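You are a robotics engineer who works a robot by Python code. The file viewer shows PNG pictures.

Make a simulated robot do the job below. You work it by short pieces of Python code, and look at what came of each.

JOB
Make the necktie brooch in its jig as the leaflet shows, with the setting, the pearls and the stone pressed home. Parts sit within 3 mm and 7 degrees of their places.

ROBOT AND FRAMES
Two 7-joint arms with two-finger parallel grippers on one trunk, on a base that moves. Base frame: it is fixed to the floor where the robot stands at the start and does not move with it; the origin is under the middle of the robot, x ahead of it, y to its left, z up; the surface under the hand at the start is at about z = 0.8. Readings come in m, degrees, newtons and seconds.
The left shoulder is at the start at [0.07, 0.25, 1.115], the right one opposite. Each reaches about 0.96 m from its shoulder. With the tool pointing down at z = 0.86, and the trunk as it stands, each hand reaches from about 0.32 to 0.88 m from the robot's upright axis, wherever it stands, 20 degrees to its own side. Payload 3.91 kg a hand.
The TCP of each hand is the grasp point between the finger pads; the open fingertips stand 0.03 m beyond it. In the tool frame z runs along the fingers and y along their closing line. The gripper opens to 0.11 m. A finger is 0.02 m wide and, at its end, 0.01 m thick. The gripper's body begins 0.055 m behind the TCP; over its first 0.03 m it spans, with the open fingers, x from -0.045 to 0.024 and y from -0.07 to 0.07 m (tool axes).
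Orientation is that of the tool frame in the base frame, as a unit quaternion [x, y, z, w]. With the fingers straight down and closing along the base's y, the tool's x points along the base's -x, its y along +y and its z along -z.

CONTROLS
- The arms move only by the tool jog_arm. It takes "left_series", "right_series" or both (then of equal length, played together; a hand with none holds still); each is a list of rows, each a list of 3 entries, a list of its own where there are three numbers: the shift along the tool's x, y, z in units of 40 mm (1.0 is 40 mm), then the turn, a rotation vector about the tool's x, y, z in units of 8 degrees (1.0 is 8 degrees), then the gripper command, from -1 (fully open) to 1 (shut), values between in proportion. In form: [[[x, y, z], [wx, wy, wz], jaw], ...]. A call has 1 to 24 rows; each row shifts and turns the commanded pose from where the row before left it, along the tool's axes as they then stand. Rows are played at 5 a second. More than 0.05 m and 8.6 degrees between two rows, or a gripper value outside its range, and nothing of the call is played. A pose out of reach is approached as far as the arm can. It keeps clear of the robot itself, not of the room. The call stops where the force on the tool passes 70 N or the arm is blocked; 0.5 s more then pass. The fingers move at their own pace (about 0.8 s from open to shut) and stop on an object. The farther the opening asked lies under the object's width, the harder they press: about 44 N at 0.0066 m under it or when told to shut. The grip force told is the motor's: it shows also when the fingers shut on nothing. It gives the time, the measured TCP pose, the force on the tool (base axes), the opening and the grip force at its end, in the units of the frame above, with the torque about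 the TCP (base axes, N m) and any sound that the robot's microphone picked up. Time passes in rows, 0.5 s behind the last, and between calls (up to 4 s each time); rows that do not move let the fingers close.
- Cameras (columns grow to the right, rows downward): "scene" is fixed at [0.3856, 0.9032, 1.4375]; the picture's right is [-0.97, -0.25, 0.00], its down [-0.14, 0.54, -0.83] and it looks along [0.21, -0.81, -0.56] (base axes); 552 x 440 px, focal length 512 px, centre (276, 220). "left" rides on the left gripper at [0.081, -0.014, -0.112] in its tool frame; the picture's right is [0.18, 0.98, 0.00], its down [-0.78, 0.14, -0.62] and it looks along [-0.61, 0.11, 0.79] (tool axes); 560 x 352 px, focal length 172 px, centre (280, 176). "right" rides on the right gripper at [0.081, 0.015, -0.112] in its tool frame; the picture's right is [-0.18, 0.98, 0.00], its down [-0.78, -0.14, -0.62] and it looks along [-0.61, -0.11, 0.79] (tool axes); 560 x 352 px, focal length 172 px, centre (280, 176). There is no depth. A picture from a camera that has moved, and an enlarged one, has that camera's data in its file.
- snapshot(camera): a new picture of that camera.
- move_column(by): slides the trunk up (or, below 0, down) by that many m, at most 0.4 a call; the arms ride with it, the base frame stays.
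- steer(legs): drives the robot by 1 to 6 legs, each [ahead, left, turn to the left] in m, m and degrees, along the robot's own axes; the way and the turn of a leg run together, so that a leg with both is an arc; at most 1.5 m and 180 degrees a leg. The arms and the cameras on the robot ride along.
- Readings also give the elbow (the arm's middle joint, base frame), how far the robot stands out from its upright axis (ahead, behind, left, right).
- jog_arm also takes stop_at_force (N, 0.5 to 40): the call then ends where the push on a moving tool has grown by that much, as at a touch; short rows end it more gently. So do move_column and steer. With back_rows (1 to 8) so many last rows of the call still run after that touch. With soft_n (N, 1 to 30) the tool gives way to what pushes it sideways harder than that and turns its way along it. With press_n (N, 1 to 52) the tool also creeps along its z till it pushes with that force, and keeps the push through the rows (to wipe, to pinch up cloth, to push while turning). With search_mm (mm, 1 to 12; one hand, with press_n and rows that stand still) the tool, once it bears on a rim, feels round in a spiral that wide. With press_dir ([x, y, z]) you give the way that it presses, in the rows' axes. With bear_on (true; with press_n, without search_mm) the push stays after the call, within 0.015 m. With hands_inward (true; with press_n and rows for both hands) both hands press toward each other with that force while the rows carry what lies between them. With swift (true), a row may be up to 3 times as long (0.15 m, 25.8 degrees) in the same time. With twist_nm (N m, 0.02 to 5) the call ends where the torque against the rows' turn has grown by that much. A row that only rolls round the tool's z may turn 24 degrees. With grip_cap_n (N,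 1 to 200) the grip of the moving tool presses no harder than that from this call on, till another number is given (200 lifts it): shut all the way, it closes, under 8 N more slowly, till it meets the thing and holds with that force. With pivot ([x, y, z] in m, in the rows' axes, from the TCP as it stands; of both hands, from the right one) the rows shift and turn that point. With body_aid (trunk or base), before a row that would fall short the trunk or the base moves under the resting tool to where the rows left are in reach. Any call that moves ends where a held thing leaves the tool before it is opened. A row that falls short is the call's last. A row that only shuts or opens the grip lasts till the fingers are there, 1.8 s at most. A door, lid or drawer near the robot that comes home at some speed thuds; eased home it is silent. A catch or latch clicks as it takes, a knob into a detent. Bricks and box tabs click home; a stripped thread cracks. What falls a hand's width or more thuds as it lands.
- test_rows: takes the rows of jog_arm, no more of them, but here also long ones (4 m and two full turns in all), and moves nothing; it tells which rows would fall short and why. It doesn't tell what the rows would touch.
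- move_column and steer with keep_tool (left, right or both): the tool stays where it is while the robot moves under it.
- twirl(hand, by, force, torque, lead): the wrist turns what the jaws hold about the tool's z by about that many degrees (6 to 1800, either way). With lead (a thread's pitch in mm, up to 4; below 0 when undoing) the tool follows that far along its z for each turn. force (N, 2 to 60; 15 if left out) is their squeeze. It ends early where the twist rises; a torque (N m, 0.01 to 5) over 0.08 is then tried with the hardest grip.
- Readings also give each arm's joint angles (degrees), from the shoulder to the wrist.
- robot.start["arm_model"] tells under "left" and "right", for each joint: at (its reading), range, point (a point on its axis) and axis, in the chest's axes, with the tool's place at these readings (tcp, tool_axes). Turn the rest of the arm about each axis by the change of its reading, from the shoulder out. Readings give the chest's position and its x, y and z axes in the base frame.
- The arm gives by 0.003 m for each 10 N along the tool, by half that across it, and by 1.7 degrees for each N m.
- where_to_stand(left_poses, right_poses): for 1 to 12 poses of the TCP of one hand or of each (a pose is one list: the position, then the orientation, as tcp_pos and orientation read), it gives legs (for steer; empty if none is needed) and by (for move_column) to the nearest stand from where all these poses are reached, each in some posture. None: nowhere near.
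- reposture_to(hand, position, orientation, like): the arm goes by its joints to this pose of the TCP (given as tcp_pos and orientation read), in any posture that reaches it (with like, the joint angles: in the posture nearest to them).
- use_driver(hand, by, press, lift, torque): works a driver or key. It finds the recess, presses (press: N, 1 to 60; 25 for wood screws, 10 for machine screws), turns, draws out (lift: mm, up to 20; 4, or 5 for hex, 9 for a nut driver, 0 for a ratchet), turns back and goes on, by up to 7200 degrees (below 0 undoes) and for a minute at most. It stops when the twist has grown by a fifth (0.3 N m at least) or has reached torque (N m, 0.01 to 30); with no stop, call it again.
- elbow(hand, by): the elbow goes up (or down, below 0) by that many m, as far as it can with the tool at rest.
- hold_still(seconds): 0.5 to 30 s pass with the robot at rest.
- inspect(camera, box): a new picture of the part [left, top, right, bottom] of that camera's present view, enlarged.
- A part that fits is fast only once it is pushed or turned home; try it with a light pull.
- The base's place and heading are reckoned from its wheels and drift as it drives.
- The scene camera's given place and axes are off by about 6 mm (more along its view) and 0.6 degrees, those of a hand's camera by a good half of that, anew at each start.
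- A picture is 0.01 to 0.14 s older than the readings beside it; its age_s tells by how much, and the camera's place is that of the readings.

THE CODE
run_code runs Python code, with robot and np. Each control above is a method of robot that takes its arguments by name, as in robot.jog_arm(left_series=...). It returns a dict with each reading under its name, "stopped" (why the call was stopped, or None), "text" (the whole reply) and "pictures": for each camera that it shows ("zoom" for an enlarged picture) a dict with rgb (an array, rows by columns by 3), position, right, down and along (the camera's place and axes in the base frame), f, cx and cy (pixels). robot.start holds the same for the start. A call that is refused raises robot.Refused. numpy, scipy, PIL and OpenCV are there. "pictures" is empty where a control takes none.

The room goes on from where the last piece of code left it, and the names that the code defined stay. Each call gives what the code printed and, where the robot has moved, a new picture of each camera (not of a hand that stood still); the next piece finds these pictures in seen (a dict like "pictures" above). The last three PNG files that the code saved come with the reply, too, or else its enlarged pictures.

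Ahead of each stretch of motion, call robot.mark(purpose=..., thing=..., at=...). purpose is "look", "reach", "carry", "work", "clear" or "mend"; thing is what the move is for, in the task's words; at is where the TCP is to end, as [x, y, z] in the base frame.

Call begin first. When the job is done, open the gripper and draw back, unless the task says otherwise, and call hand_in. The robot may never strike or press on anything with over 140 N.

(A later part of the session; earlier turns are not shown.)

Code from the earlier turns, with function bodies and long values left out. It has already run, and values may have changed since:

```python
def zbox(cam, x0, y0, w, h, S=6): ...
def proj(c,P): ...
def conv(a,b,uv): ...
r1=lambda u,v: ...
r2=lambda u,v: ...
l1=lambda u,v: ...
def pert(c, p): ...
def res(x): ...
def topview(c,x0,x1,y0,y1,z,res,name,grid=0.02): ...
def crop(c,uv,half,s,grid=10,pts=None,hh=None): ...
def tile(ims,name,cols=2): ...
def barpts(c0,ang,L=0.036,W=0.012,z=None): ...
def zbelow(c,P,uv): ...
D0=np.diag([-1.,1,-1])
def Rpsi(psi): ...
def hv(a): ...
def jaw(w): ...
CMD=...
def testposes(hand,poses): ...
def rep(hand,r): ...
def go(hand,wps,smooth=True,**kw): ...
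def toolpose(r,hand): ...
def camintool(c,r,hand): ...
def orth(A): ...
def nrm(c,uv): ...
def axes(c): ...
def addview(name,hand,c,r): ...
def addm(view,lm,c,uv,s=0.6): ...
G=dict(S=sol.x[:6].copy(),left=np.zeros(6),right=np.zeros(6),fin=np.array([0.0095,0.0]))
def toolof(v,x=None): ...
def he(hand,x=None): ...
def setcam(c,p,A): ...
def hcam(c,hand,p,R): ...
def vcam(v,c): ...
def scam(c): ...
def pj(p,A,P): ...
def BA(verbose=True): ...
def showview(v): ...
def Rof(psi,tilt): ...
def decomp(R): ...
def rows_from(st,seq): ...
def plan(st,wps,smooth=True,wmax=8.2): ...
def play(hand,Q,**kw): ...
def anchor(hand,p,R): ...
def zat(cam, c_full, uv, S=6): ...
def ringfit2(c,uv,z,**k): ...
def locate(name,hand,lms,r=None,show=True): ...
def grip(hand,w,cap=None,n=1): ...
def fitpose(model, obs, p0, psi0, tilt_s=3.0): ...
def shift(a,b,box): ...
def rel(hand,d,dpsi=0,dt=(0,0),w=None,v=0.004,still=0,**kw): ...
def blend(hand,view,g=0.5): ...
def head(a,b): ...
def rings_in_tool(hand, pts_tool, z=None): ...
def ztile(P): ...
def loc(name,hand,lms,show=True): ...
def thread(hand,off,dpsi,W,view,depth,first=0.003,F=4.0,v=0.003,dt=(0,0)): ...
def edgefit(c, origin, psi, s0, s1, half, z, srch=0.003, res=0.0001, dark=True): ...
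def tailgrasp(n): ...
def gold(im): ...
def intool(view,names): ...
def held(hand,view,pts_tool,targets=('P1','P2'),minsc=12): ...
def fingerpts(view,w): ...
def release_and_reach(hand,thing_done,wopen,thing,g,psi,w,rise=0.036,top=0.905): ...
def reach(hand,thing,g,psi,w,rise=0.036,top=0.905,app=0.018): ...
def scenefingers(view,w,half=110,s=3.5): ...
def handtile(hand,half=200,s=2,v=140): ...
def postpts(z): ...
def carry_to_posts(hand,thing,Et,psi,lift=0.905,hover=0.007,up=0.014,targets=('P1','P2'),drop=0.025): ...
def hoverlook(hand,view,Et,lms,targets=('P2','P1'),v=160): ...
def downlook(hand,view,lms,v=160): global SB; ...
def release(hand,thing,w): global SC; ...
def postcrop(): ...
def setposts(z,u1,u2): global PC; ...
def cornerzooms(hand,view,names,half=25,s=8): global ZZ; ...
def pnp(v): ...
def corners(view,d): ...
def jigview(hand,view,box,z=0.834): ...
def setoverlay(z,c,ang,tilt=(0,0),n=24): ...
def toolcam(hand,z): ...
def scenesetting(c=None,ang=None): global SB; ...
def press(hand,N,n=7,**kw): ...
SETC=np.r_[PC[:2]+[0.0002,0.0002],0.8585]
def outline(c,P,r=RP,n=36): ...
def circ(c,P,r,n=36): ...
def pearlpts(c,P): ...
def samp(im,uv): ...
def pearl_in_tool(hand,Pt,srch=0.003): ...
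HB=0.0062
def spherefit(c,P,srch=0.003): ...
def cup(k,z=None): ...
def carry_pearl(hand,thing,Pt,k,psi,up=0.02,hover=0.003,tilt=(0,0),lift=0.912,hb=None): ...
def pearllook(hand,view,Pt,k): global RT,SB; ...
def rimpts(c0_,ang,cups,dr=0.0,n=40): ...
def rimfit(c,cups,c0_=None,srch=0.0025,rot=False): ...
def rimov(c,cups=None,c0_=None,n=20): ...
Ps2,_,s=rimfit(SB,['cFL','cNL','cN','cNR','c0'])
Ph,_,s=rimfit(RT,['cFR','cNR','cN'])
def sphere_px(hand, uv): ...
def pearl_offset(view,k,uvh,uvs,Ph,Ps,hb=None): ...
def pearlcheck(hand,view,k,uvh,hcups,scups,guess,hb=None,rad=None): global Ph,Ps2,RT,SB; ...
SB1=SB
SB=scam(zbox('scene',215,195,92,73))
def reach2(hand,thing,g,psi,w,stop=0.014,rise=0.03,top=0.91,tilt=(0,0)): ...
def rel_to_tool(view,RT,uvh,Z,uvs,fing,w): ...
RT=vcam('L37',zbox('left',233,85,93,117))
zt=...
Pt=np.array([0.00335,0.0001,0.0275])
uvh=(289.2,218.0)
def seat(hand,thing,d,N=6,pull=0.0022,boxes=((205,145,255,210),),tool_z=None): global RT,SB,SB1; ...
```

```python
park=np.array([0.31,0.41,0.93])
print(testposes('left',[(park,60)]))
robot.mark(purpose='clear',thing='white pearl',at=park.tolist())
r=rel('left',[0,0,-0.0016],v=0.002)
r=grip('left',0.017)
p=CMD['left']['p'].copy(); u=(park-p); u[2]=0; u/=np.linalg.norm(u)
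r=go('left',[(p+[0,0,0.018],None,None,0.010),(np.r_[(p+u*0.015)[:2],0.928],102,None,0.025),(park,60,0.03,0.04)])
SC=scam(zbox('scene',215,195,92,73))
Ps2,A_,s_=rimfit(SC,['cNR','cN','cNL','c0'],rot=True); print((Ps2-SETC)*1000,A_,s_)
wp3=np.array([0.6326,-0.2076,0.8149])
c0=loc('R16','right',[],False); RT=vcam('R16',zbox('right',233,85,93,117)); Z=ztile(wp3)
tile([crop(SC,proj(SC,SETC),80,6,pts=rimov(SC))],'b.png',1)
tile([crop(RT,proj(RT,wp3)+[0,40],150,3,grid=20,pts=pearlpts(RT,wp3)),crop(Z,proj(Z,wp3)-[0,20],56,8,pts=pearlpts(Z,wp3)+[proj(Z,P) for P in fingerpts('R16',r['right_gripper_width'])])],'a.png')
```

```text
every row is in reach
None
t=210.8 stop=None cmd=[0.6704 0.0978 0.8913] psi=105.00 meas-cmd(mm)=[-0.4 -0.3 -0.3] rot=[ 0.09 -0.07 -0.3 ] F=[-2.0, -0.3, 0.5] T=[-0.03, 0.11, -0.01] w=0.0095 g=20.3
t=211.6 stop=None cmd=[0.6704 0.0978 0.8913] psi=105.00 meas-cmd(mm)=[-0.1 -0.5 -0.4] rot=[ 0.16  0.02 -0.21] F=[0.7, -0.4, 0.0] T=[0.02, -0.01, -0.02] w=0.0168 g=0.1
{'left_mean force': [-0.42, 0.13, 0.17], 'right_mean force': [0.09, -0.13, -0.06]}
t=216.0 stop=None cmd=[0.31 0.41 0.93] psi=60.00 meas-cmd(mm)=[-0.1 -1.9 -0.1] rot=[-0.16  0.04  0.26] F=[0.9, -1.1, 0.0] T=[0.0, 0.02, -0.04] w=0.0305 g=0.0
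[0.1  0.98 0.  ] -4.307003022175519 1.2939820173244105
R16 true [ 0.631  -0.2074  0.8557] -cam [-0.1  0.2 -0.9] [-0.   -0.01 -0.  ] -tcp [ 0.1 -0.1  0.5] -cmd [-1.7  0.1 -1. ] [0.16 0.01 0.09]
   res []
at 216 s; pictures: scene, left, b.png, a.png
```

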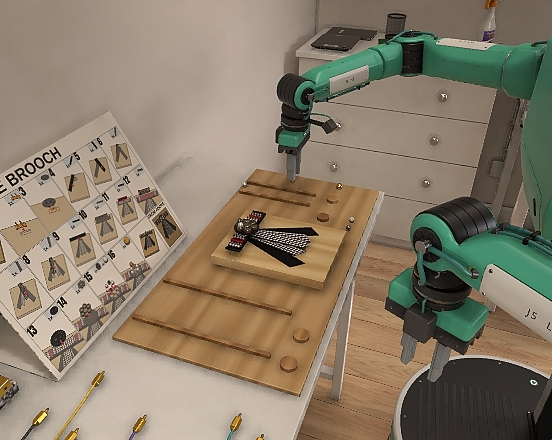

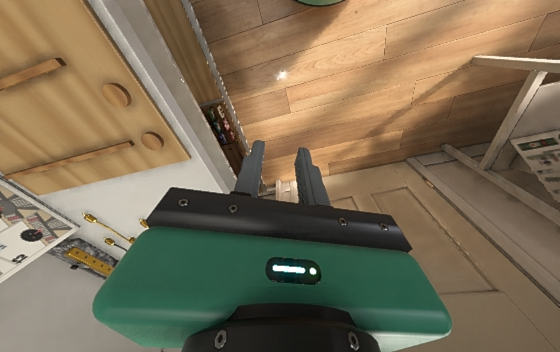

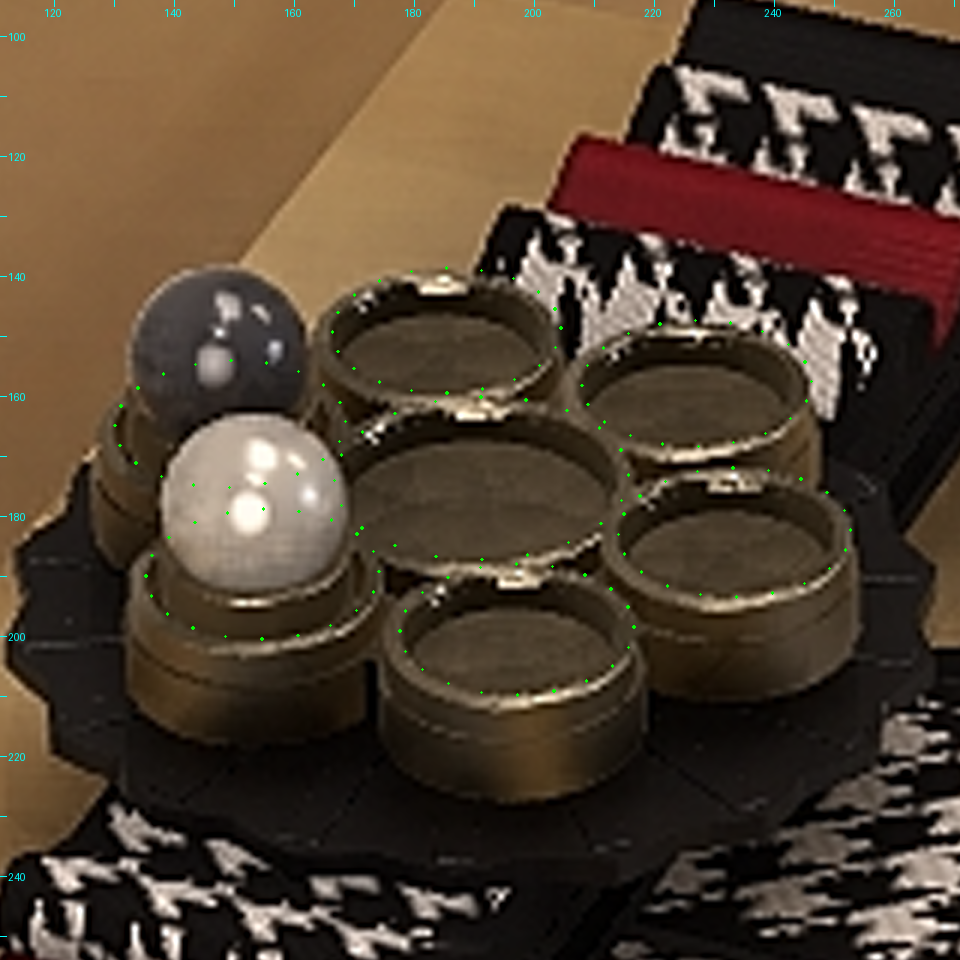

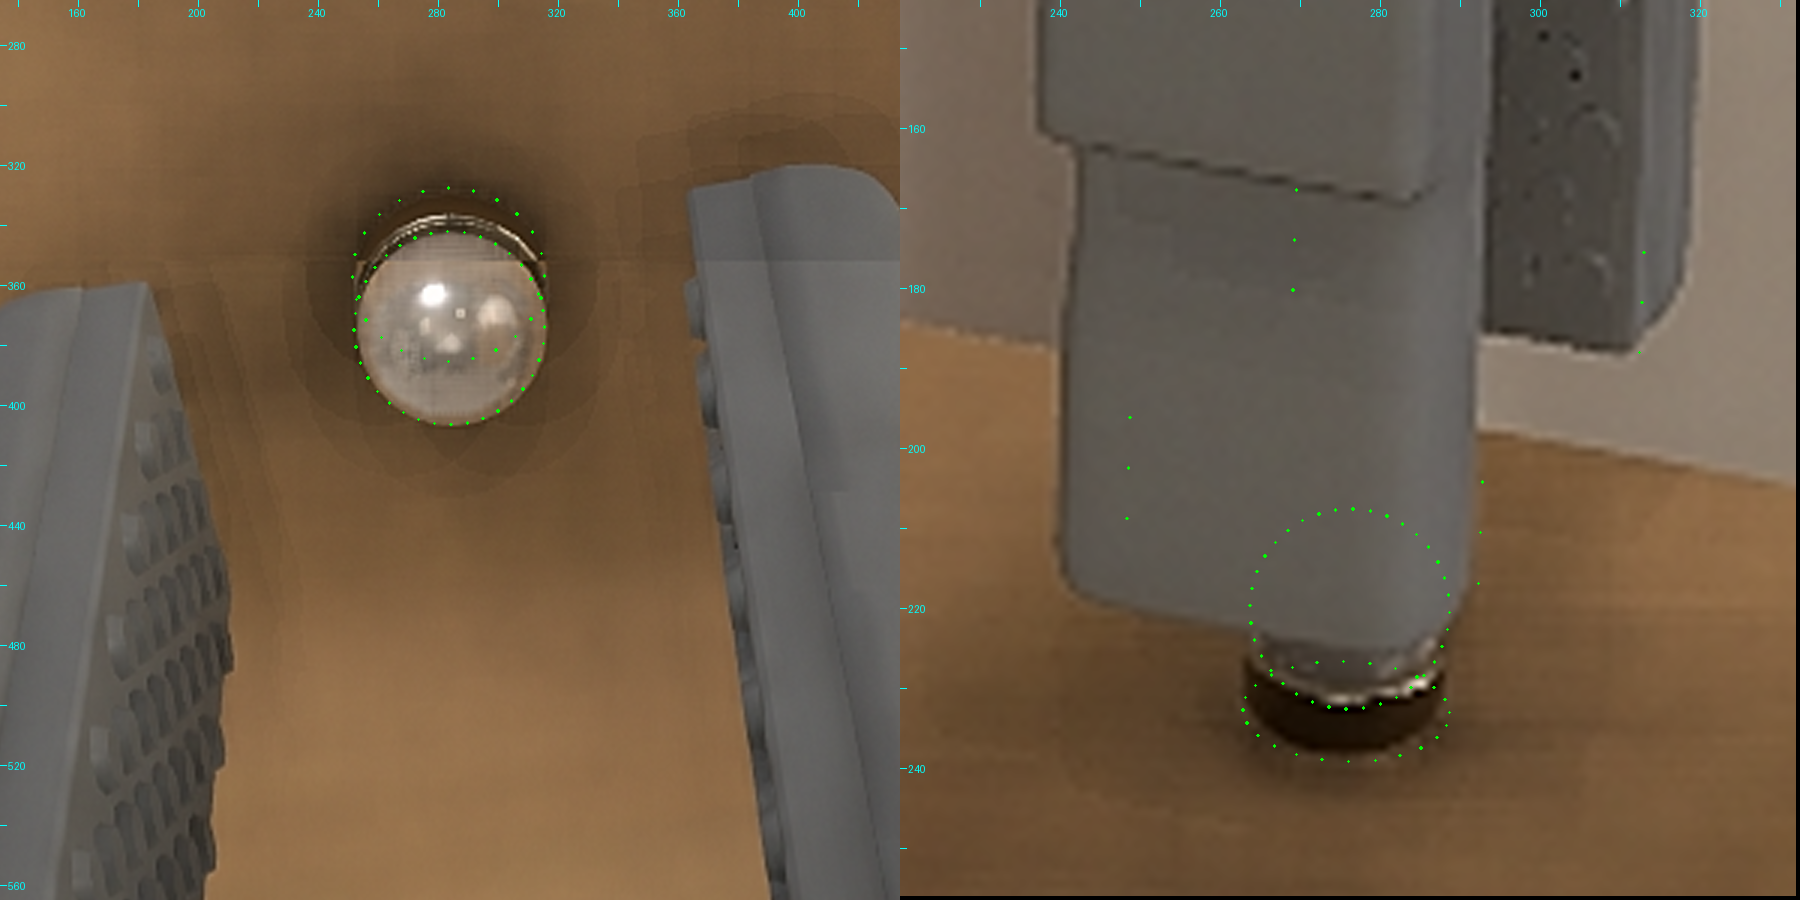

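```python
W,Pt_,dx=rel_to_tool('R16',RT,(284.5,374.5),Z,(276.0,219.0),[(1,-1,(311.7,188))],0.026)
p,R=toolof('R16'); d=R@(Pt_-np.array([-0.003,0,0.0270])); print(d*1000); wp3=W
tg=CMD['right']['p']+d
robot.mark(purpose='reach',thing='white pearl',at=tg.tolist())
r=rel('right',d,v=0.005,w=0.022,stop_at_force=6)
c0=loc('R17','right',[],False)
RT=vcam('R17',zbox('right',233,85,93,117)); Z=ztile(wp3)
tile([crop(RT,proj(RT,wp3),130,3.4,grid=20,pts=pearlpts(RT,wp3)),crop(Z,proj(Z,wp3)-[0,-5],56,8,pts=pearlpts(Z,wp3)+[proj(Z,P) for P in fingerpts('R17',r['right_gripper_width'])])],'a.png'); print(proj(RT,wp3))
```

```text
hand shift [0.32 0.05 0.03] W [ 0.6326 -0.2073  0.8156] in tool [-1.35  0.04 40.21] res [ 0.  -0.   0.   0.   0.   0.   0.2  0.   0. ]
[ -1.6422   0.2206 -13.2056]
t=217.6 stop=None cmd=[ 0.631  -0.2073  0.8435] psi=-5.00 meas-cmd(mm)=[-1.8 -1.1 -1.7] rot=[ 0.11 -0.12 -0.04] F=[-0.6, -0.9, -0.1] T=[-0.01, 0.0, -0.01] w=0.0216 g=0.0
R17 true [ 0.6296 -0.2083  0.8421] -cam [-0.6 -0.2 -0.5] [-0. -0.  0.] -tcp [0.4 0.1 0.3] -cmd [-1.4 -0.9 -1.4] [ 0.13 -0.09 -0.09]
   res []
[293.6072 424.0378]
at 218 s; pictures: scene, right, a.png
```

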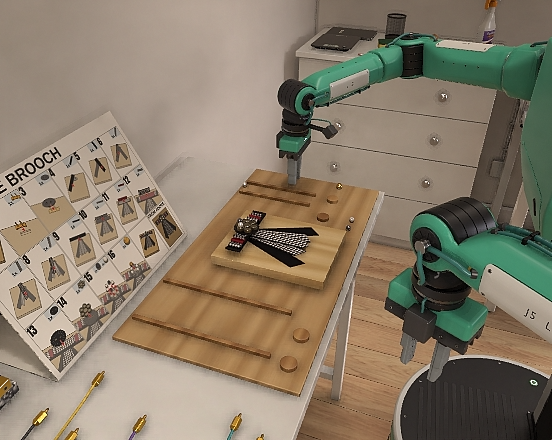

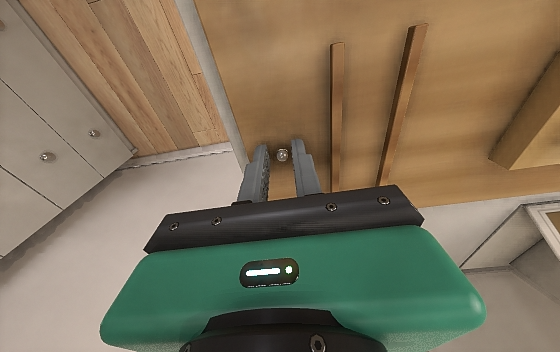

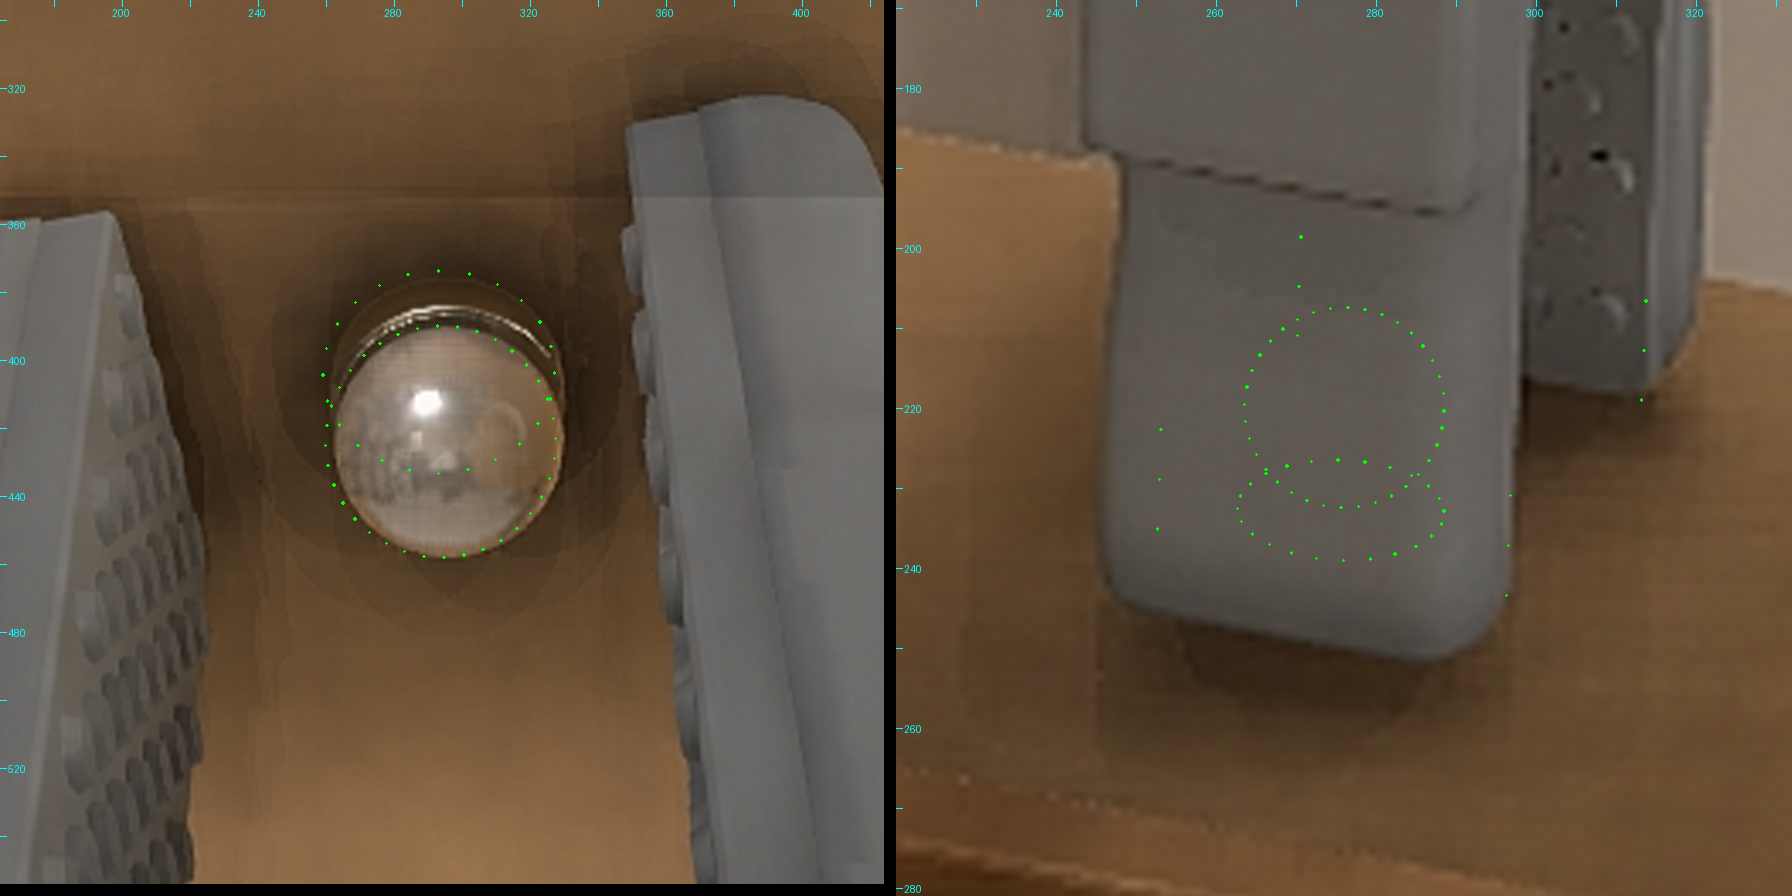

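```python
W,Pt_,dx=rel_to_tool('R17',RT,(295.9,424.2),Z,(276.0,219.7),[(1,-1,(313.6,218.2))],0.0216)
def closelook(hand,Pt_,cap=20):
    global zt,Pt
    r=grip(hand,0.0,cap)
    zt=toolcam(hand,zbox(hand,233,115,93,58)); Pt=np.array([Pt_[0],0,Pt_[2]])
    crop(zt,proj(zt,D0@Pt),80,5.5,grid=5,pts=pearlpts(zt,D0@Pt)).save('a.png'); print(proj(zt,D0@Pt)); return r
r=closelook('right',Pt_)
```

```text
hand shift [-0.13 -0.18  0.27] W [ 0.6326 -0.2072  0.8158] in tool [-3.02  1.48 26.63] res [ 0.   0.1 -0.1 -0.  -0.  -0.  -0.1 -0.1  0.2]
t=218.7 stop=None cmd=[ 0.631  -0.2073  0.8435] psi=-5.00 meas-cmd(mm)=[-2.4  0.6 -1.8] rot=[-0.11  0.    0.07] F=[0.1, -0.3, 1.7] T=[-0.01, 0.0, -0.02] w=0.01 g=22.0
{'left_mean force': [-0.27, -0.01, 0.26], 'right_mean force': [-0.04, 0.09, 0.3]}
[286.6051 245.7163]
at 219 s; pictures: scene, right, a.png
```

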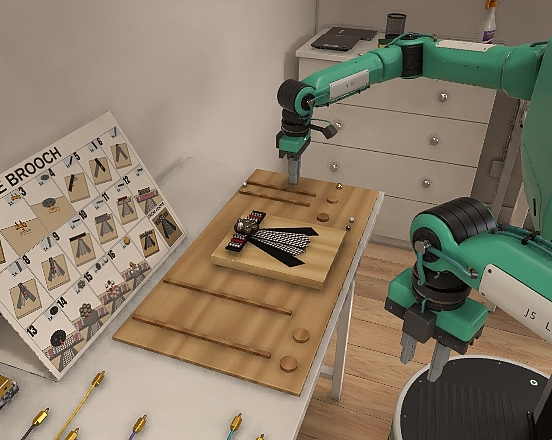

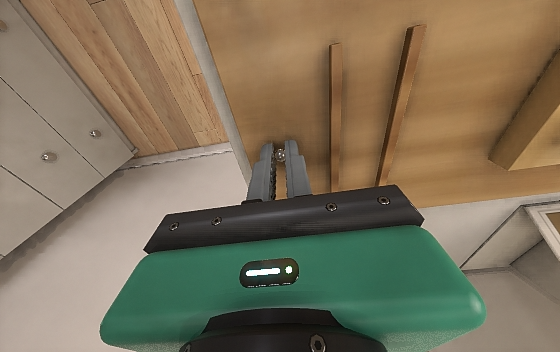

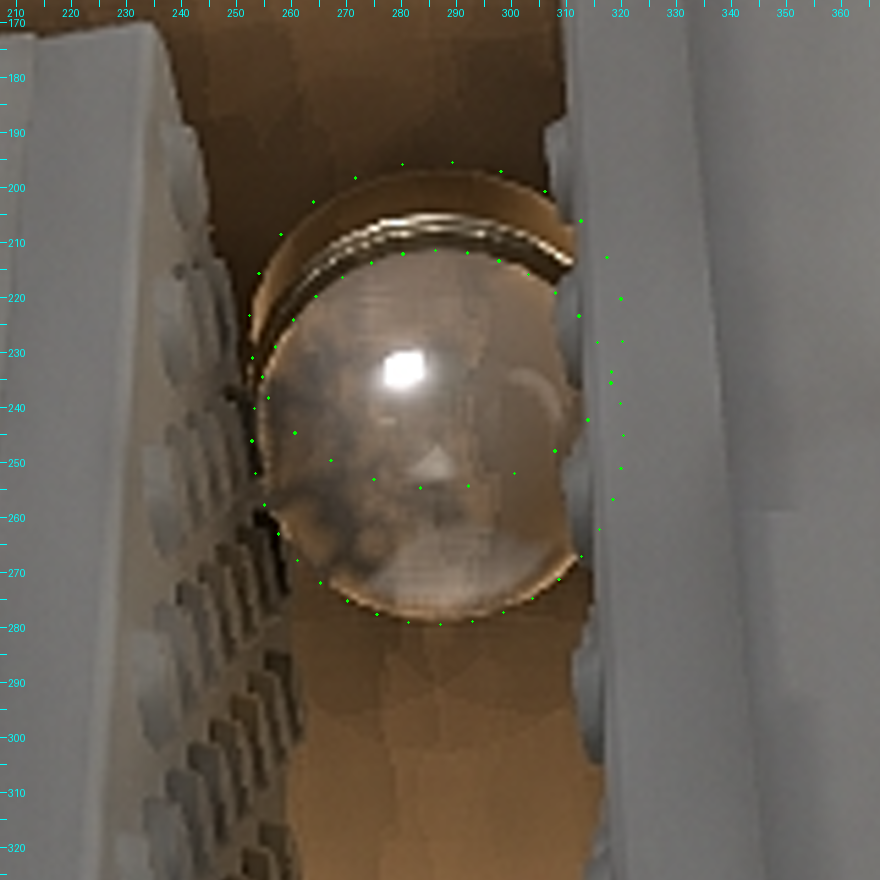

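```python
Pt=np.array([-0.0030,0.0001,0.0266]); uvh=(287.2,245.4)
SETC0=SETC.copy(); SETC=SETC0+[0.0002,0.0007,0]
blend('right','R17',0.5)
r=carry_pearl('right','white pearl',Pt,'cNL',-5,up=0.02,hover=0.004)
c0=loc('R18','right',[],False)
RT=vcam('R18',zbox('right',233,85,93,117)); SB=scam(zbox('scene',215,195,92,73))
p,R=toolof('R18'); W=p+R@Pt
tile([crop(RT,proj(RT,W)-[0,30],150,3,grid=20,pts=rimov(RT)+pearlpts(RT,W)),crop(SB,proj(SB,SETC),75,6,pts=rimov(SB)+pearlpts(SB,W)+[proj(SB,P) for P in fingerpts('R18',0.01)])],'a.png')
```

```text
t=222.3 stop=None cmd=[0.6525 0.0962 0.8953] psi=-5.00 meas-cmd(mm)=[-0.9  2.4  0. ] rot=[-0.11  0.12  0.07] F=[-0.7, -0.4, -0.2] T=[0.0, -0.01, -0.04] w=0.01 g=21.5
R18 true [0.6512 0.0983 0.8951] -cam [0.6 0.5 0.2] [-0.01 -0.    0.01] -tcp [-0.4 -0.3 -0.2] -cmd [-1.2  2.  -0.2] [-0.04  0.15 -0.03]
   res []
at 222 s; pictures: scene, right, a.png
```

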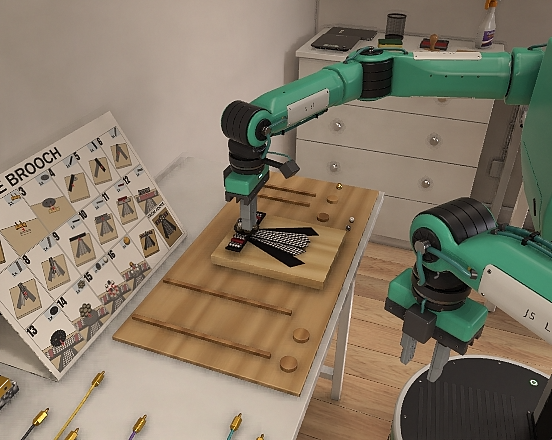

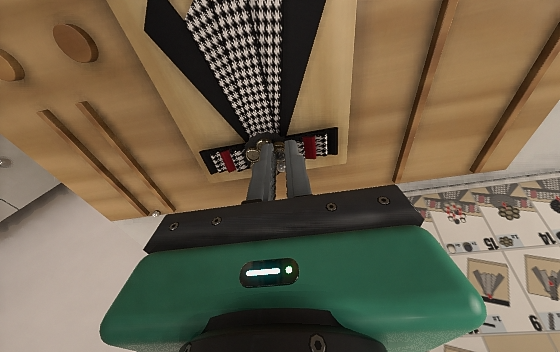

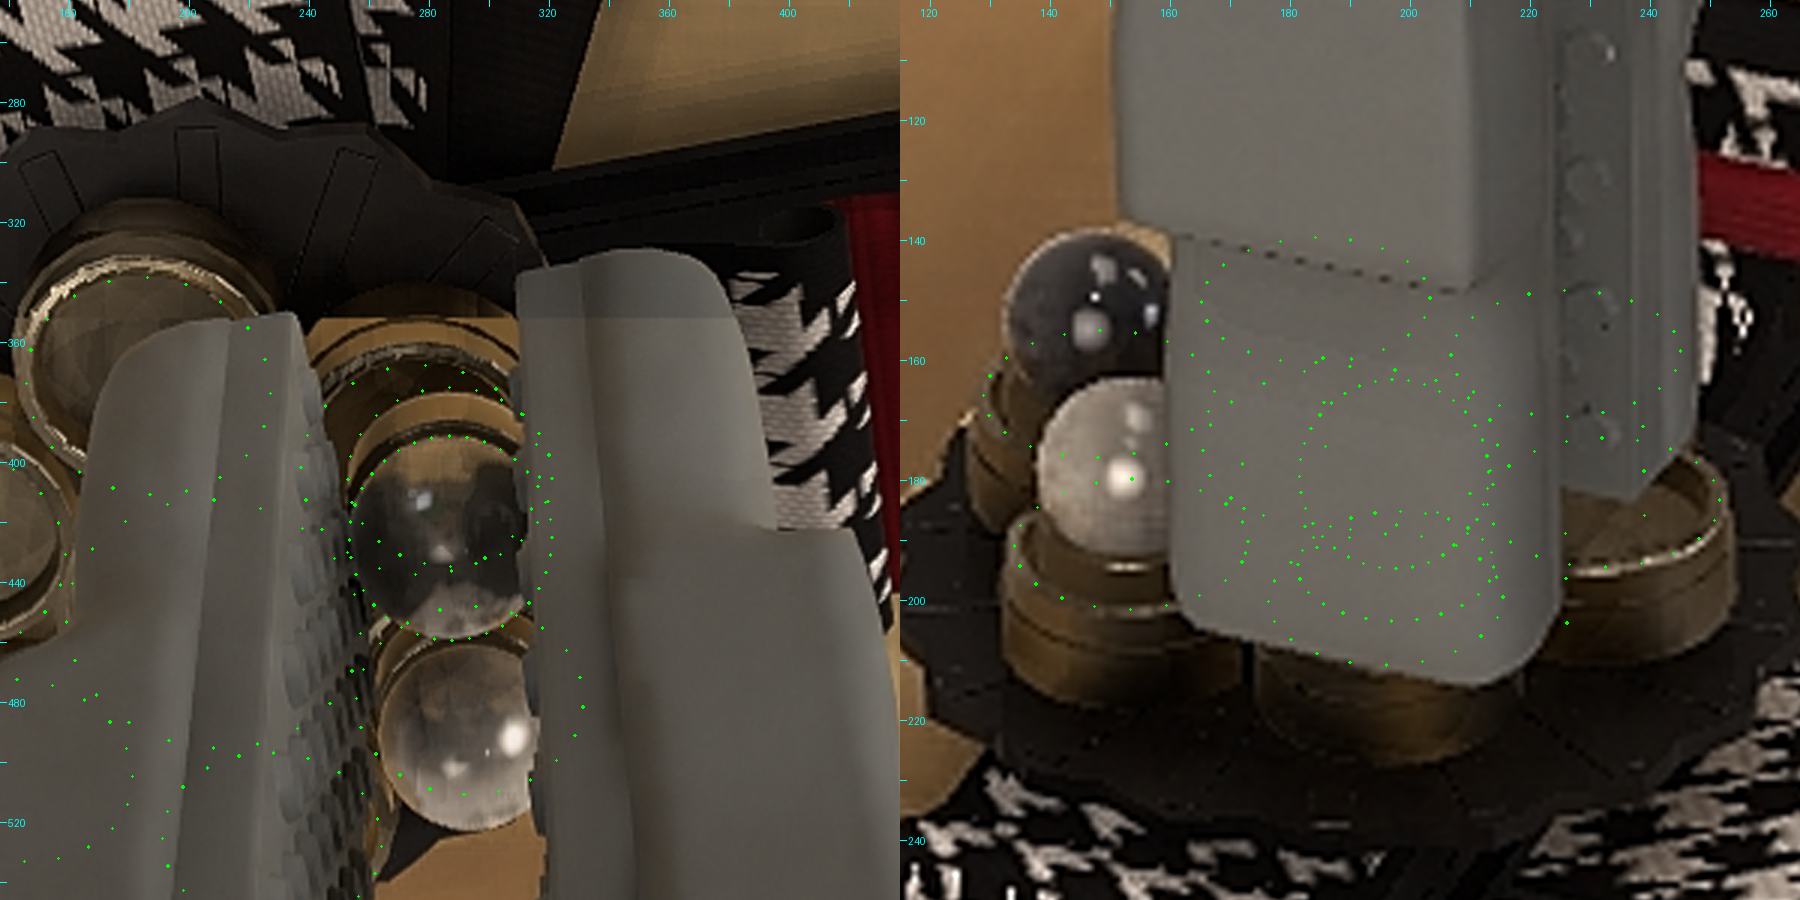

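```python
def cupoff(view,k,hcups,fing,w,Ps,hb=None,srch=0.0025):
    global Ph
    hb=HB if hb is None else hb
    Ph,_,s2=rimfit(RT,hcups,srch=srch); dk=cup(k)-SETC
    W,Ct,dx=rel_to_tool(view,RT,proj(RT,Ph+dk),SB,proj(SB,Ps+dk),fing,w)
    p,R=toolof(view); off=R@(Pt-Ct)-[0,0,hb]; print('hand fit',np.round((Ph-SETC)*1000,2),round(s2,2),'pearl-cup mm',np.round(off*1000,2)); return off,dx
Ps2,_,s1=rimfit(SB,['cN','cFL'],srch=0.001); print((Ps2-SETC)*1000,s1)
Ps2=SETC0+[0.0001,0.00098,0]
off,dx=cupoff('R18','cNL',['cN','cNR','cNL'],[(1,-1,(237.4,183.2))],0.010,Ps2)
p,R=toolof('R18')
tile([crop(RT,proj(RT,W)-[60,30],110,4,grid=20,pts=rimov(RT,None,Ph)),crop(SB,(225,190),37,12,grid=5,pts=[proj(SB,P+dx) for P in fingerpts('R18',0.01)])],'a.png')
```

```text
[-0.2  0.2  0. ] 0.7497618340547236
hand shift [ 0.58 -0.31  0.68] W [0.6556 0.096  0.8583] in tool [-4.03 -1.62 37.53] res [ 0.3  0.3 -0.2 -0.2 -0.  -0.2  0.4 -0.2  0.5]
hand fit [-0.9   0.34  0.  ] 1.38 pearl-cup mm [-0.85  1.82  4.74]
at 222 s; pictures: a.png
```

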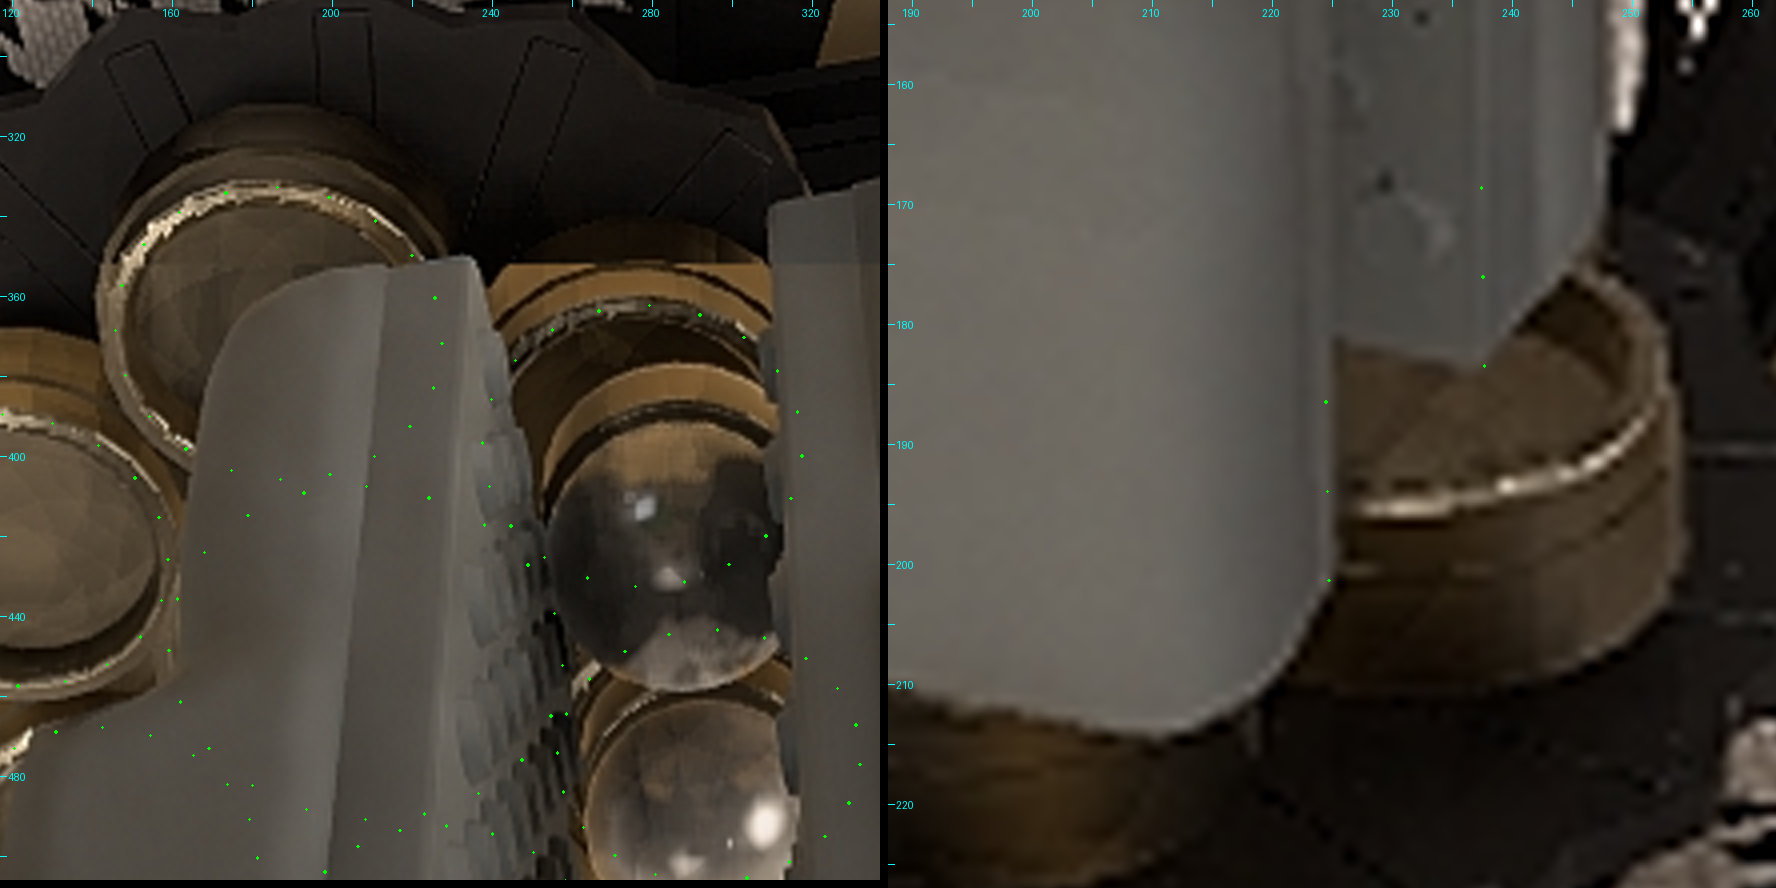

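```python
def hoverview(view,hand='right',sc=None,w=0.010,half=37,s=12):
    global RT,SB
    c0=loc(view,hand,[],False)
    RT=vcam(view,zbox(hand,233,85,93,117)); SB=scam(zbox('scene',215,195,92,73))
    p,R=toolof(view); W=p+R@Pt
    print('fingers',[(sx,sy,np.round(proj(SB,p+R@np.array([sx*G['fin'][0],sy*(w/2+G['fin'][1]),0.03])),1)) for sx in(-1,1) for sy in (-1,1)],'pearl',np.round(proj(SB,W),1))
    tile([crop(RT,proj(RT,W)-[30,30],125,3.5,grid=20,pts=rimov(RT)),crop(SB,proj(SB,W)+[0,8] if sc is None else sc,half,s,grid=5,pts=[proj(SB,P) for P in fingerpts(view,w)])],'a.png')
r=rel('right',[0.0007,-0.0017,-0.0027],v=0.0015)
hoverview('R19',sc=(225,190))
```

```text
t=223.1 stop=None cmd=[0.6532 0.0945 0.8926] psi=-5.00 meas-cmd(mm)=[-1.9  1.3 -1.8] rot=[-0.11  0.12  0.07] F=[-0.2, -0.1, 0.3] T=[0.0, 0.02, 0.0] w=0.01 g=20.9
R19 true [0.651  0.0959 0.8906] -cam [ 0.4 -0.2  0.3] [-0. -0. -0.] -tcp [-0.3  0.1 -0.2] -cmd [-2.2  1.4 -2. ] [-0.07  0.17  0.07]
   res []
fingers [(-1, -1, array([188.9, 182. ])), (-1, 1, array([175.7, 199.7])), (1, -1, array([241.9, 193.4])), (1, 1, array([229.1, 211.3]))] pearl [200.3 186.6]
at 223 s; pictures: scene, right, a.png
```

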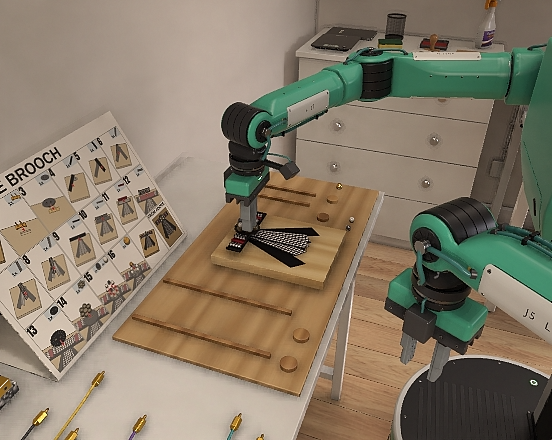

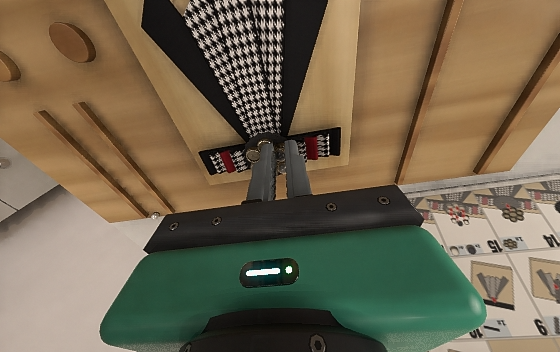

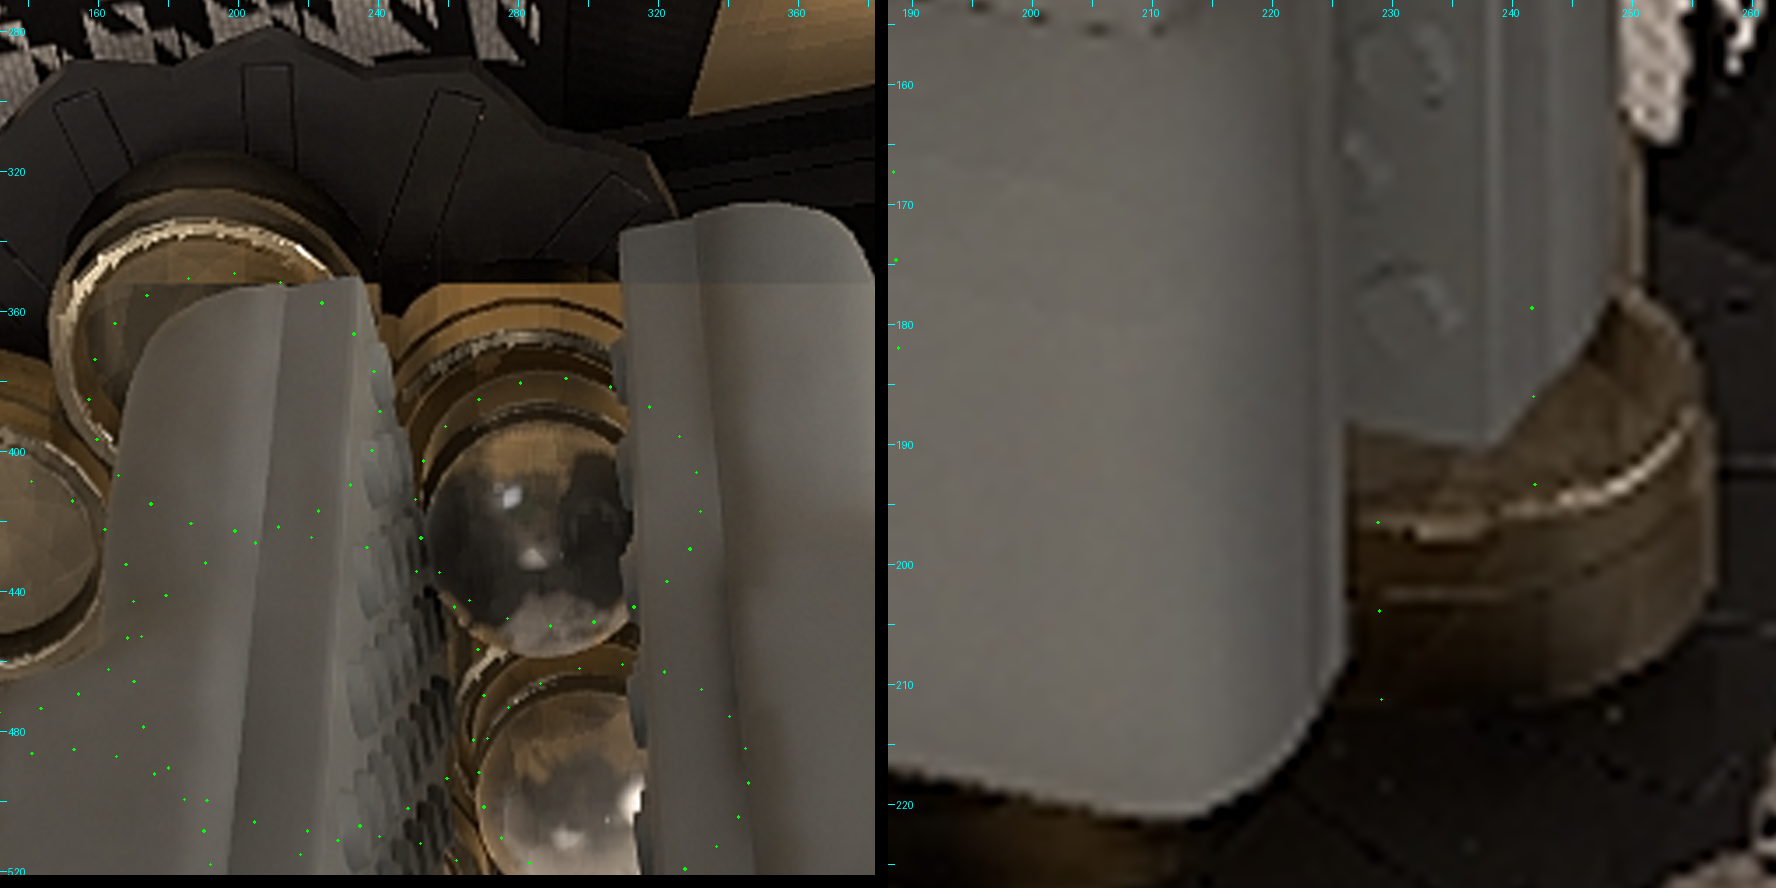

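```python
Ps2,_,s1=rimfit(SB,['cN','cFL'],srch=0.002); print((Ps2-SETC)*1000,s1)
print(shift(SC,SB,(128,135,158,220)))
off,dx=cupoff('R19','cNL',['cN','cNR','cNL'],[(1,-1,(238.3,190.5))],0.010,Ps2,srch=0.0035)
tile([crop(RT,(250,400),110,4,grid=20,pts=rimov(RT,None,Ph)),crop(SB,proj(SB,SETC),75,6,pts=rimov(SB,None,Ps2))],'a.png')
```

```text
[-0.6 -0.2  0. ] 0.37668279750984174
((2.7924927602614638, -0.14480305013985628), 0.6502480768274378)
hand shift [ 1.34 -0.15  0.84] W [0.6549 0.0956 0.8582] in tool [-2.63  0.05 33.21] res [-0.1 -0.   0.3  0.2  0.   0.2  0.9 -0.1  0.6]
hand fit [-2.62 -0.18  0.  ] 1.31 pearl-cup mm [0.39 0.03 0.41]
at 223 s; pictures: a.png
```

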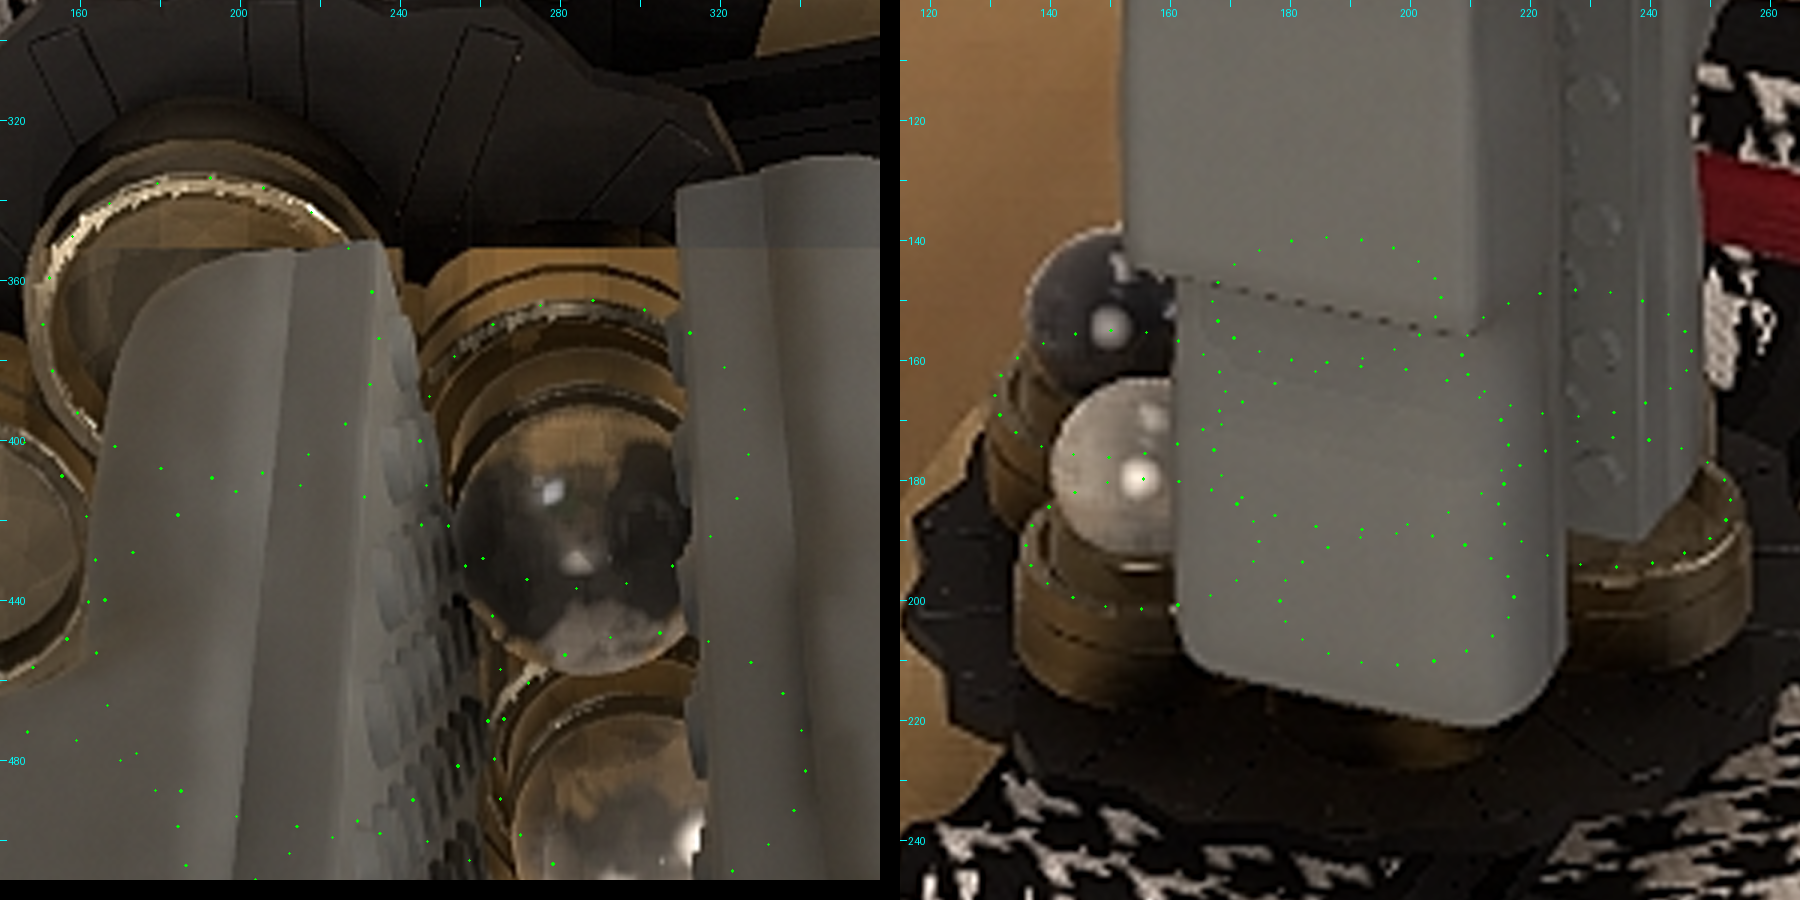

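```python
r=seat('right','white pearl',[0.0002,0.0,-0.007],boxes=((120,132,150,222),(228,192,262,225)))
```

```text
t=225.2 stop=stopped in row 8 (right hand): the force on the tool changed by as much as was asked; the commanded pose now lies on the row's line, as far along as the tool got cmd=[0.6534 0.0945 0.8856] psi=-5.00 meas-cmd(mm)=[-1.7  1.6  4. ] rot=[-0.11  0.12  0.07] F=[-0.2, 1.0, 1.4] T=[-0.05, -0.02, 0.05] w=0.01 g=21.7
{'heard': 'snap'}
t=225.9 stop=None cmd=[0.6534 0.0945 0.8918] psi=-5.00 meas-cmd(mm)=[-1.5  1.8 -1.8] rot=[-0.11  0.12  0.07] F=[-0.2, -0.3, 0.0] T=[-0.05, 0.0, 0.03] w=0.01 g=21.6
setting shift px [array([-0.43, -0.24]), array([-0.64, -0.34])]
at 226 s; pictures: scene, a.png
```

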